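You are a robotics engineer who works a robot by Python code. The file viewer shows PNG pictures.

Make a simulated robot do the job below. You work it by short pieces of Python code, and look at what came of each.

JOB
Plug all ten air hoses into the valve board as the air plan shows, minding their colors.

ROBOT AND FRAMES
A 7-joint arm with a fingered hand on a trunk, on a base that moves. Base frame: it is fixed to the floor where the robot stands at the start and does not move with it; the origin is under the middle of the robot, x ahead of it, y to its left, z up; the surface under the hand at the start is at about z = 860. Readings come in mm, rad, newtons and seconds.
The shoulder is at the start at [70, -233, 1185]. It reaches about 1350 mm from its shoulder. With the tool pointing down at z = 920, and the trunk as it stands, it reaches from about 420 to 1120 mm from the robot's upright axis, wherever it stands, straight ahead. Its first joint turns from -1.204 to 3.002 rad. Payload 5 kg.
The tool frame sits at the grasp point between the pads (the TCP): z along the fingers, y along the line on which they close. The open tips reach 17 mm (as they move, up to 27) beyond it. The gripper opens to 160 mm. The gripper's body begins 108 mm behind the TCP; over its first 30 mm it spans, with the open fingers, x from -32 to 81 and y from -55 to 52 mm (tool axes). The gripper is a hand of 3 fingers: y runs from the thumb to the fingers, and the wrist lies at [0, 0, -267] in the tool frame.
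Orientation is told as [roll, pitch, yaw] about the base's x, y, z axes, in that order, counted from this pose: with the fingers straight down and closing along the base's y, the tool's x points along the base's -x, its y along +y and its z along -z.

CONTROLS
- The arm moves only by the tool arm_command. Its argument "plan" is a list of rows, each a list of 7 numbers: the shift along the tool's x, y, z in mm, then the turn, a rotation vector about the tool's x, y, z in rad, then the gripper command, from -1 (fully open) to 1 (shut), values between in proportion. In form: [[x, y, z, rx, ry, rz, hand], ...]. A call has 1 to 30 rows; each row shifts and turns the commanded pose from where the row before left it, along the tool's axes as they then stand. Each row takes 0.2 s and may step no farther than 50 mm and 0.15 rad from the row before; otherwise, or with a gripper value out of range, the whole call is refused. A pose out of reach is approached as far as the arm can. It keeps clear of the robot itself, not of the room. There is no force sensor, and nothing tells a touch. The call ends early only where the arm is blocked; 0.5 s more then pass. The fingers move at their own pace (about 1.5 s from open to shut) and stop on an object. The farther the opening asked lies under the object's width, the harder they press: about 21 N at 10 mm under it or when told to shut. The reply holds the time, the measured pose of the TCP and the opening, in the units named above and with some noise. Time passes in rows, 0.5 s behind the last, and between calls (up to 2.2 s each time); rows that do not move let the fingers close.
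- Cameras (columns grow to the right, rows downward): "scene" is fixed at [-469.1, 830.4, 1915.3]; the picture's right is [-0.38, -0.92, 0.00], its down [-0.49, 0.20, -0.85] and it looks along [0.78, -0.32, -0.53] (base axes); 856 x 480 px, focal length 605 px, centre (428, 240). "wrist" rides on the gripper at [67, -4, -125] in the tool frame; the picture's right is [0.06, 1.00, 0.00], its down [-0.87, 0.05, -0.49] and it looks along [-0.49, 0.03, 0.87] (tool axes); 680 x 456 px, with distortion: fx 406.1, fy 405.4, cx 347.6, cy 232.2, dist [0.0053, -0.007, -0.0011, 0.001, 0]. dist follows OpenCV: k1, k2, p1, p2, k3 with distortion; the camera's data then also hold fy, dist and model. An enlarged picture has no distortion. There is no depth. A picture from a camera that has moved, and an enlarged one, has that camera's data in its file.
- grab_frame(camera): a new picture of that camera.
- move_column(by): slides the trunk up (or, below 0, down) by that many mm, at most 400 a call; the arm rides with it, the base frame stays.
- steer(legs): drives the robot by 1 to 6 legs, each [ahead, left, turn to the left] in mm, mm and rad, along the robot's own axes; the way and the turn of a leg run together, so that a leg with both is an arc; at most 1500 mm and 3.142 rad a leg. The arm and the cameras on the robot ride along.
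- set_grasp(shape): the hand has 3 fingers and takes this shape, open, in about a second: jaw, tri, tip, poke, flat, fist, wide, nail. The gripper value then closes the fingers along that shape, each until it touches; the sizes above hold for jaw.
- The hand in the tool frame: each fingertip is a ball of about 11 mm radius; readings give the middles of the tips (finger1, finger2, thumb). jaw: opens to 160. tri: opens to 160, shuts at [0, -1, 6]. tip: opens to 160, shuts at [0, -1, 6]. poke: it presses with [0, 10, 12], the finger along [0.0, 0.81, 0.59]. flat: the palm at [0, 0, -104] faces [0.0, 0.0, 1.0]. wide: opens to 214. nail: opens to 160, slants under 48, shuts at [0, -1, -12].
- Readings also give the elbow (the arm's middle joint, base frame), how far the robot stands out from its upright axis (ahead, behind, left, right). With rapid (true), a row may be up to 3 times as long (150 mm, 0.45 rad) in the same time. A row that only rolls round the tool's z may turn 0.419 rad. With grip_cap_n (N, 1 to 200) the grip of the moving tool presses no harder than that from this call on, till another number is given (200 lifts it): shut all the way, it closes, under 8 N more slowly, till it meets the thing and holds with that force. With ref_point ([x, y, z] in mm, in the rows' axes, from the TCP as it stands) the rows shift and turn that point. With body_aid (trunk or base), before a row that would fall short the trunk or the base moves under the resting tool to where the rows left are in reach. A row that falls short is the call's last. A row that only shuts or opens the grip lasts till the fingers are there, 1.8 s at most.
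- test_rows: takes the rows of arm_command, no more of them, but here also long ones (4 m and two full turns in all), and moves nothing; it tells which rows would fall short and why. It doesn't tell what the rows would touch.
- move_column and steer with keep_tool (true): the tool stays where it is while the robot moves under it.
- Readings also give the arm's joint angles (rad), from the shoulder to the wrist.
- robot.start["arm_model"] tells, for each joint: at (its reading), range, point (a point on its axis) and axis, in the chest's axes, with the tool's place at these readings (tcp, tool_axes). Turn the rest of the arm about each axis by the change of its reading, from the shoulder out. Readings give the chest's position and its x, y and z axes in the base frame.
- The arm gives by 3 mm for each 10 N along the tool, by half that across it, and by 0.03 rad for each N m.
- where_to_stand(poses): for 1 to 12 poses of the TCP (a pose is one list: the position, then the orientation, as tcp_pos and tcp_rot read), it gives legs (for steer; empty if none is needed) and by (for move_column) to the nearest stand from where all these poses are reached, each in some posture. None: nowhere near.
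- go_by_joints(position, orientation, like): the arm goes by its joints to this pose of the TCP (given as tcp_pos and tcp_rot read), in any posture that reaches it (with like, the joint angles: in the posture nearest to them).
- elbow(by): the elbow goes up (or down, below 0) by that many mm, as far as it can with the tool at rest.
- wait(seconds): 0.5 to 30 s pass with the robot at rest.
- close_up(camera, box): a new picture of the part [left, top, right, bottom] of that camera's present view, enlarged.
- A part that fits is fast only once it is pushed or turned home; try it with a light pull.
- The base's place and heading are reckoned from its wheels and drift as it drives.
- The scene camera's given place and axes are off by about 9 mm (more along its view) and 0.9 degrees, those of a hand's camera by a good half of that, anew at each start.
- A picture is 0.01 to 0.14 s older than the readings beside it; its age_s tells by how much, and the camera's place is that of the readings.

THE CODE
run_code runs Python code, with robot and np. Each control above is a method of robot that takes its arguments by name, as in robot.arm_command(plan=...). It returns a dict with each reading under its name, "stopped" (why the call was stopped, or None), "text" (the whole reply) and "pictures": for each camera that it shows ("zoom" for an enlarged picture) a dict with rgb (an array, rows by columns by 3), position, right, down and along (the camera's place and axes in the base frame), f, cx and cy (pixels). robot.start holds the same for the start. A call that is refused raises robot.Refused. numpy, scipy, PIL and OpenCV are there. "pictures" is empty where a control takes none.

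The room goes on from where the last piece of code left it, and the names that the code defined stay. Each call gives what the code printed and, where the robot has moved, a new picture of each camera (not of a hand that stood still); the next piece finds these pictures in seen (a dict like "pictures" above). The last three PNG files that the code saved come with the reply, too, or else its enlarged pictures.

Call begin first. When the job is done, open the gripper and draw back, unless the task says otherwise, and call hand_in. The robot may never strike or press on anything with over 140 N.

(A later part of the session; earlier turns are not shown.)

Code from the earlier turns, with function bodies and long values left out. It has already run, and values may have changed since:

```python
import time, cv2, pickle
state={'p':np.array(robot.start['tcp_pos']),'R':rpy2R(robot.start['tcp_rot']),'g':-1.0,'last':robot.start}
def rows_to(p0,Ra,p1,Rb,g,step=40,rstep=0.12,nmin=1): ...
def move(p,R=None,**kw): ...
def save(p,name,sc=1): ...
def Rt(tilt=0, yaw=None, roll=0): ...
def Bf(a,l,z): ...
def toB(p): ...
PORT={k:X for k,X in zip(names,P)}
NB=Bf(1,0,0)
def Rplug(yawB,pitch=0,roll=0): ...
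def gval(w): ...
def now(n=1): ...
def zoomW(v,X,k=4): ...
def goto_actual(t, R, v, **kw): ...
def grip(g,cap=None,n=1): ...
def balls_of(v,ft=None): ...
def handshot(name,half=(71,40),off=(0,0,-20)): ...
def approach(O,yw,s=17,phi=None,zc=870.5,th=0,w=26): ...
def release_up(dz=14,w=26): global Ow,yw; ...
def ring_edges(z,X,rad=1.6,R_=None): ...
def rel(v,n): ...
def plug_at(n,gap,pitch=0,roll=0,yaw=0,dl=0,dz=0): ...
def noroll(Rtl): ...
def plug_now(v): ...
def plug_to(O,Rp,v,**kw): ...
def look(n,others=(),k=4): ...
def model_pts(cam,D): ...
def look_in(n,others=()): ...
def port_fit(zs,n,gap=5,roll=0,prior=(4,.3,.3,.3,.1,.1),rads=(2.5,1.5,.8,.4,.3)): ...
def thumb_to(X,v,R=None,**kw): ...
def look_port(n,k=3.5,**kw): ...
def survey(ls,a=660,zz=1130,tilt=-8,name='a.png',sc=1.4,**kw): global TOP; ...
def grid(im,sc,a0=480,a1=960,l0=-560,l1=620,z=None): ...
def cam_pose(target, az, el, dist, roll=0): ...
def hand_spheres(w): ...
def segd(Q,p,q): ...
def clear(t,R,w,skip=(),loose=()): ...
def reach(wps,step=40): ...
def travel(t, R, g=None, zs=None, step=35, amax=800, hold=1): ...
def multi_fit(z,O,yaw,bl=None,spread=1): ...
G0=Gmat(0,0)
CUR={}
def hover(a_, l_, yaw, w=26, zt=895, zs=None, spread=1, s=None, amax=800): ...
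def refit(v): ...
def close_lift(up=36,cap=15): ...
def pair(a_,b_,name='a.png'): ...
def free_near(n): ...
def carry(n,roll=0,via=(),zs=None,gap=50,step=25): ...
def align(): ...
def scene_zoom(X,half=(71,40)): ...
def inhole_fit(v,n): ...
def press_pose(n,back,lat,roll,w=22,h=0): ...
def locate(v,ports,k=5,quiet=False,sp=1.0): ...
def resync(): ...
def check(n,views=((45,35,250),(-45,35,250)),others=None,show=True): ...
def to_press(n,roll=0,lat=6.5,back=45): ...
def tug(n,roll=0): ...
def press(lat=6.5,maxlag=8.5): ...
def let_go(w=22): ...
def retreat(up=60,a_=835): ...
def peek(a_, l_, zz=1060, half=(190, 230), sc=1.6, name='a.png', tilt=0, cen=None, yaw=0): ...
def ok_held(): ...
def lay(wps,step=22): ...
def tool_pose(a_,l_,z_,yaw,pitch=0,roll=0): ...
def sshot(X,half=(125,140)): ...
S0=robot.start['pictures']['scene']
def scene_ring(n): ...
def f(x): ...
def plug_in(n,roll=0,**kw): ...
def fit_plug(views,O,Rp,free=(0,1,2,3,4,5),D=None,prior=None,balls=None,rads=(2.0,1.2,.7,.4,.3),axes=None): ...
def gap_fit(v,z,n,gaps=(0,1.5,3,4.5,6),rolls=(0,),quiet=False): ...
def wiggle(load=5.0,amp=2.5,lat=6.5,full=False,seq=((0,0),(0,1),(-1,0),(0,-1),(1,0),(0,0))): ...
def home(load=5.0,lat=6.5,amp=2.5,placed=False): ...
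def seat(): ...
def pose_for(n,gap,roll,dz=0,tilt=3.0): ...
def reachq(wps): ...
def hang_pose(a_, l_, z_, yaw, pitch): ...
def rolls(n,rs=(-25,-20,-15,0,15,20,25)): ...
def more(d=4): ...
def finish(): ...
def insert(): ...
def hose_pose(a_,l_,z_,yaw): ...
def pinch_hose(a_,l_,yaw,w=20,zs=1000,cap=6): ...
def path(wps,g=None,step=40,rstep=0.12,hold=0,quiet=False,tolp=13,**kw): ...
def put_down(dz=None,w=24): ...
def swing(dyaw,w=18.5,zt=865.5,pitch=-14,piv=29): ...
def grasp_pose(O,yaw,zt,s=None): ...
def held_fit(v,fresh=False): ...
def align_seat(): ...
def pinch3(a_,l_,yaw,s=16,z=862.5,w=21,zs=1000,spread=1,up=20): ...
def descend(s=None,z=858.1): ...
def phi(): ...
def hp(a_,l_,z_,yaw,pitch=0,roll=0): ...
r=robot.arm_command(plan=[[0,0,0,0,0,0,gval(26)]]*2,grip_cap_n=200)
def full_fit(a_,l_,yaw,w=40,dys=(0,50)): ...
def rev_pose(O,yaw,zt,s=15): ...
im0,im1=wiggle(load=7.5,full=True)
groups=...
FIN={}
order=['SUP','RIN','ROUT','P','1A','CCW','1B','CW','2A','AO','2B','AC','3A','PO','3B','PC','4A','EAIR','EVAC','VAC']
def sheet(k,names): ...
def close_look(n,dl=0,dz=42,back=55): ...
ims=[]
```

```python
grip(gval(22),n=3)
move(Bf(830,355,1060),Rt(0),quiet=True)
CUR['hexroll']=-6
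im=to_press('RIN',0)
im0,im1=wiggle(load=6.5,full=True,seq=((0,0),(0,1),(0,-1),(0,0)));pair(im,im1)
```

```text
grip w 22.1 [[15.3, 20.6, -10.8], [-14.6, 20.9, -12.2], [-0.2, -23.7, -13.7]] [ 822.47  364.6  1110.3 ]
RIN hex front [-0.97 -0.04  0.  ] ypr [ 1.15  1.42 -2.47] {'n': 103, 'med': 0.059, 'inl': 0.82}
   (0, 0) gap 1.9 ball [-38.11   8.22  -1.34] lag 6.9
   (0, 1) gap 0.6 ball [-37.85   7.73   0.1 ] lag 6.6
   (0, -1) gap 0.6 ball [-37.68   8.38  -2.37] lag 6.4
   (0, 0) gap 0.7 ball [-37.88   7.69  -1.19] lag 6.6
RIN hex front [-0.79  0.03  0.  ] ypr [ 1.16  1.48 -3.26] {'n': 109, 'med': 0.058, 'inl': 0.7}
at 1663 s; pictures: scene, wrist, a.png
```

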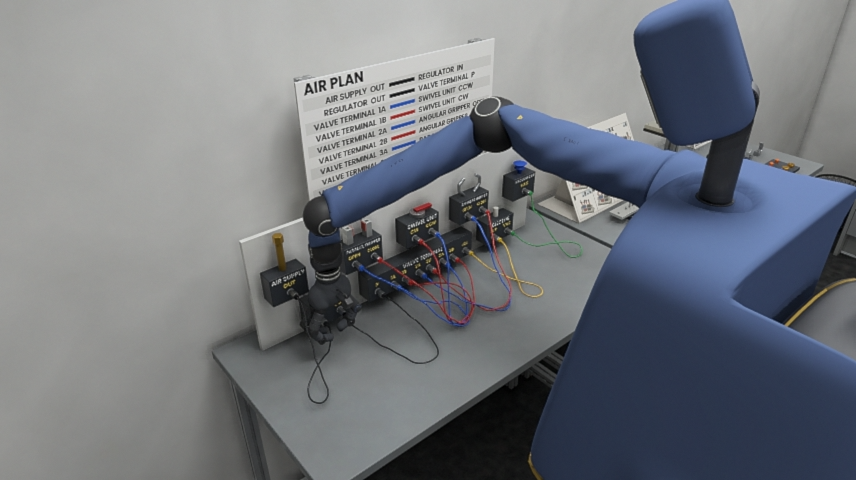

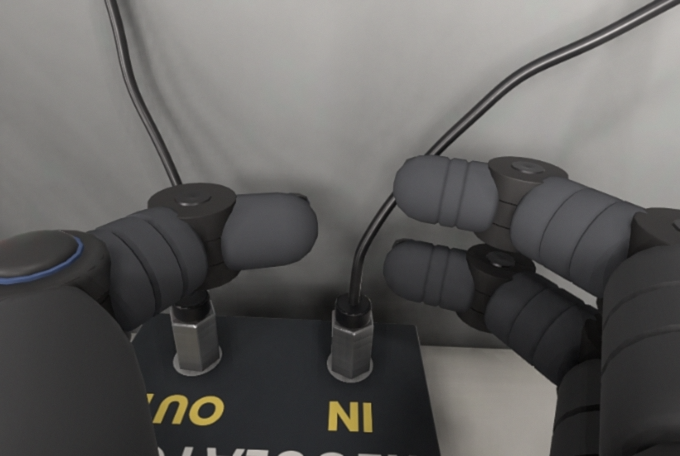

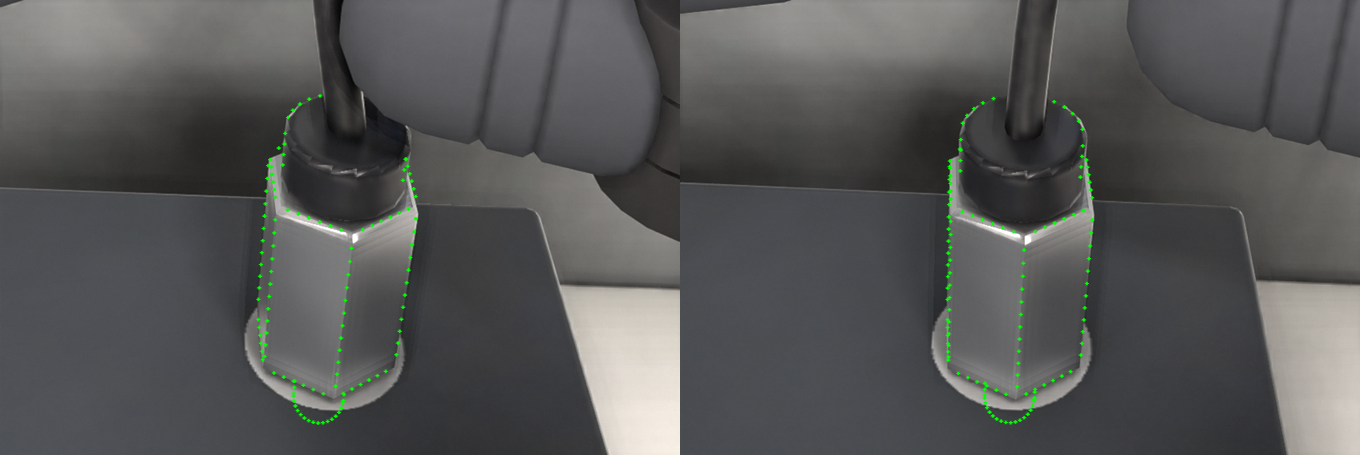

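```python
b=toB(state['p'])
path([(Bf(b[0]-8,b[1]-4,b[2]+40),None,12),(Bf(830,352,1060),Rt(0),15),(Bf(760,330,1150),Rt(0),25)],quiet=True)
move(Bf(560,0,1250),Rplug(0,35)@G0.T,g=-1,hold=5,quiet=True)
r=robot.wait(seconds=3);print(r['width'])
save(robot.close_up(camera='scene',box=[285,30,505,225])['pictures']['zoom']['rgb'],'a.png')
save(robot.close_up(camera='scene',box=[240,150,600,410])['pictures']['zoom']['rgb'],'b.png')
S0=robot.start['pictures']['scene']['rgb'];S1=robot.grab_frame(camera='scene')['pictures']['scene']['rgb']
save(np.hstack([S0[20:330,480:760],S1[20:330,480:760]]).repeat(2,0).repeat(2,1),'c.png')
```

```text
STOPPED [ 606.41   64.25 1229.1 ] [ 560.   -0. 1250.] time_s: 1669.7
tcp_pos: [560.5, 240.2, 1229.1]
tcp_rot: [-0.012, -0.484, 0.297]
width: 158.7
shape: nail
fingertips: [[15.0, 90.8, 5.9], [-14.3, 90.9, 4.9], [0.4, -91.8, 5.0]]
joint angles: [2.222, 0.733, -2.019, 2.515, -1.288, -0.194, 1.731]
elbow: [511.8, -182.0, 1700.7]
out of reach, approached as far as the arm can: row 9 (row 9: joint 4 at its end (1 is at the shoulder); short by 38.0 mm and 0.052 rad)
joints allow a turn about the tool's z of: [1.222, -4.712]
trunk travel left (down, up): [-837.0, 103.0]
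robot x, y, heading: [-75.4, 245.1, 0.302]
stands out: [637.0, 280.0, 280.0, 683.0]
chest position: [-67.7, 243.4, 1445.3]
chest axes: [[0.9538, 0.3003, -0.0041], [-0.3003, 0.9538, 0.0035], [0.0049, -0.0021, 1.0]]
Traceback (most recent call last):
  File "code197", line 3, in <module>
    move(Bf(560,0,1250),Rplug(0,35)@G0.T,g=-1,hold=5,quiet=True)
    ~~~~^^^^^^^^^^^^^^^^^^^^^^^^^^^^^^^^^^^^^^^^^^^^^^^^^^^^^^^^
  File "code3", line 35, in move
    def move(p,R=None,**kw): return path([(p,R)],**kw)
                                    ~~~~^^^^^^^^^^^^^^
  File "code116", line 6, in path
    return _path(wps,g=g,step=step,rstep=rstep,hold=hold,quiet=quiet,tolp=tolp,**kw)
  File "code14", line 19, in path
    raise RuntimeError('stopped')
RuntimeError: stopped
at 1670 s; pictures: scene, wrist
```

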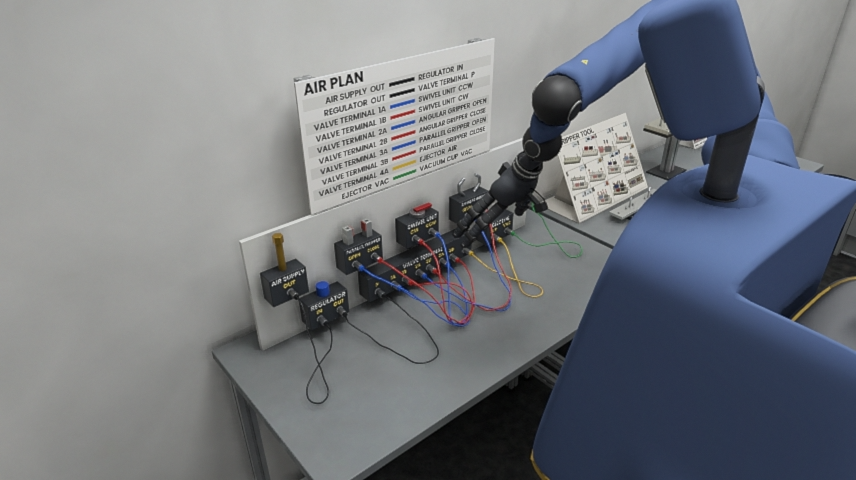

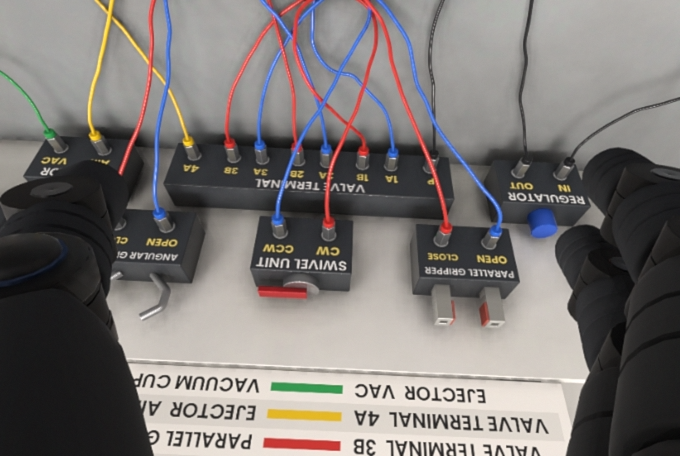

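```python
wps=[(Bf(680,-200,1330),Rplug(0,20)@G0.T)]
if reach(wps): robot.arm_command(plan=rows_to(state['p'],state['R'],*wps[0],-1,35,.1))
r=robot.wait(seconds=3);print(r['width'],toB(np.array(r['tcp_pos'])))
save(robot.close_up(camera='scene',box=[285,30,505,225])['pictures']['zoom']['rgb'],'a.png')
save(robot.close_up(camera='scene',box=[240,170,600,410])['pictures']['zoom']['rgb'],'b.png')
S0=robot.start['pictures']['scene']['rgb'];S1=robot.grab_frame(camera='scene')['pictures']['scene']['rgb']
save(np.hstack([S0[20:360,230:700],S1[20:360,230:700]]),'c.png')
```

```text
158.7 [ 678.34 -199.48 1334.2 ]
at 1675 s; pictures: scene, wrist, a.png, b.png, c.png
```

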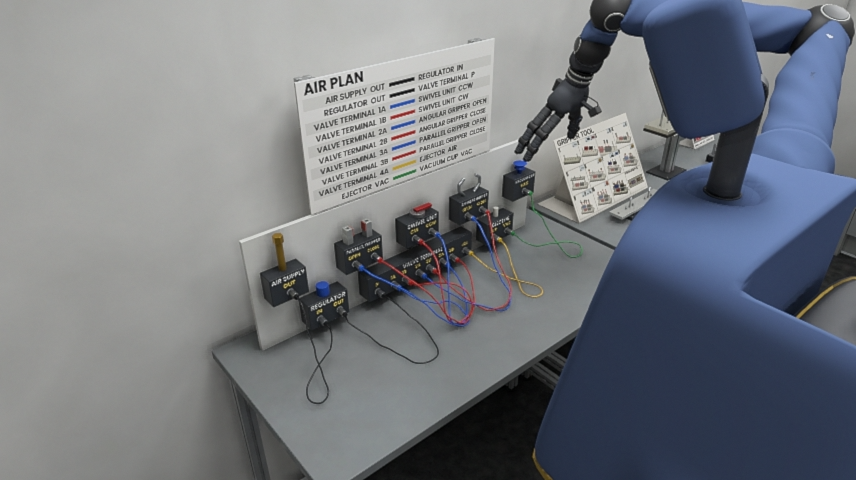

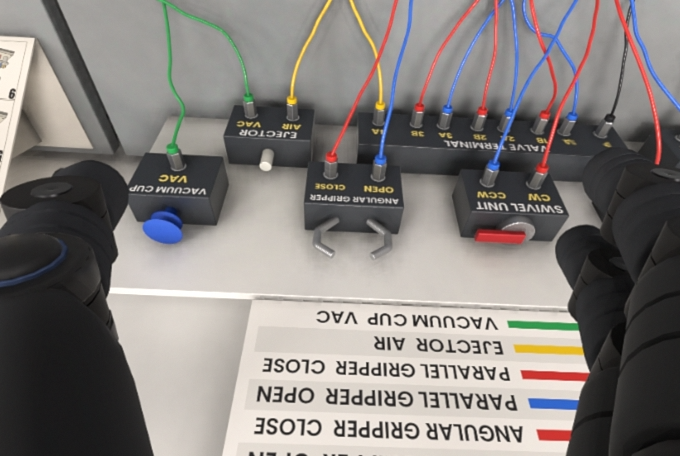

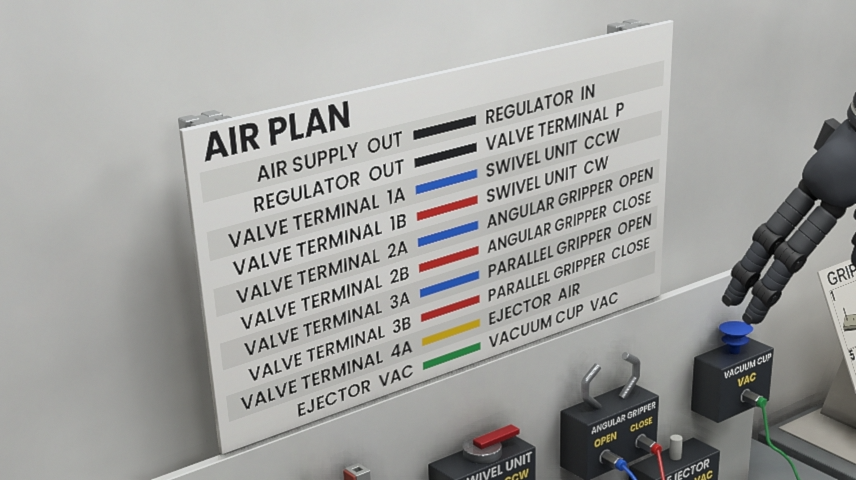

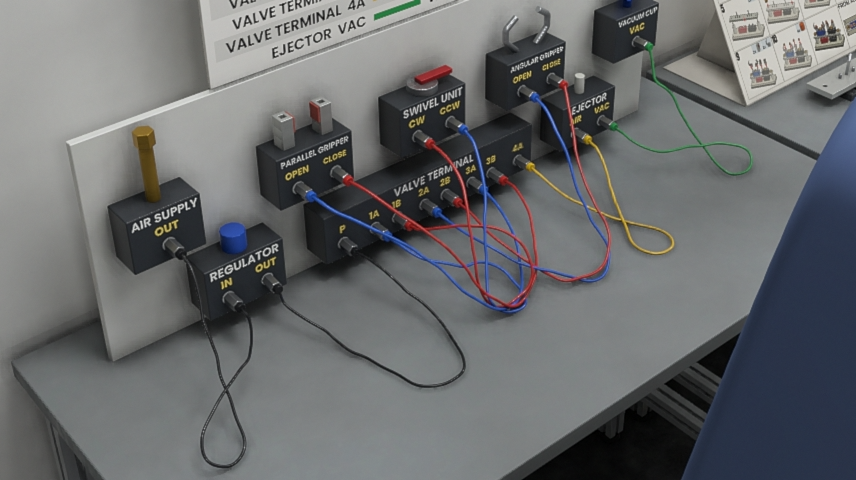

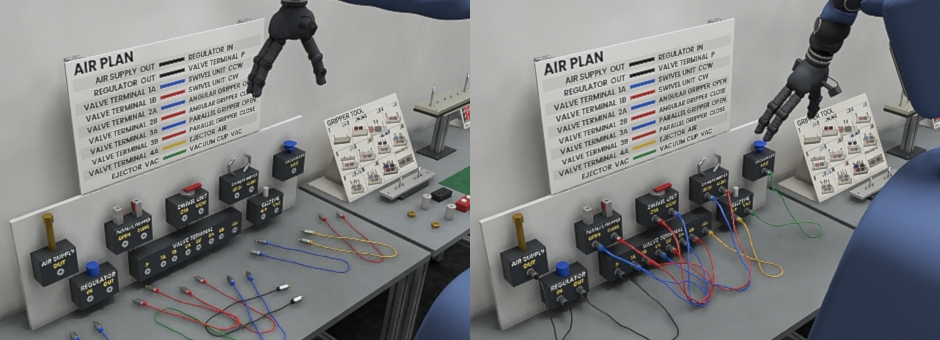

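Request:
hand_in()

```text
Handed in.
```

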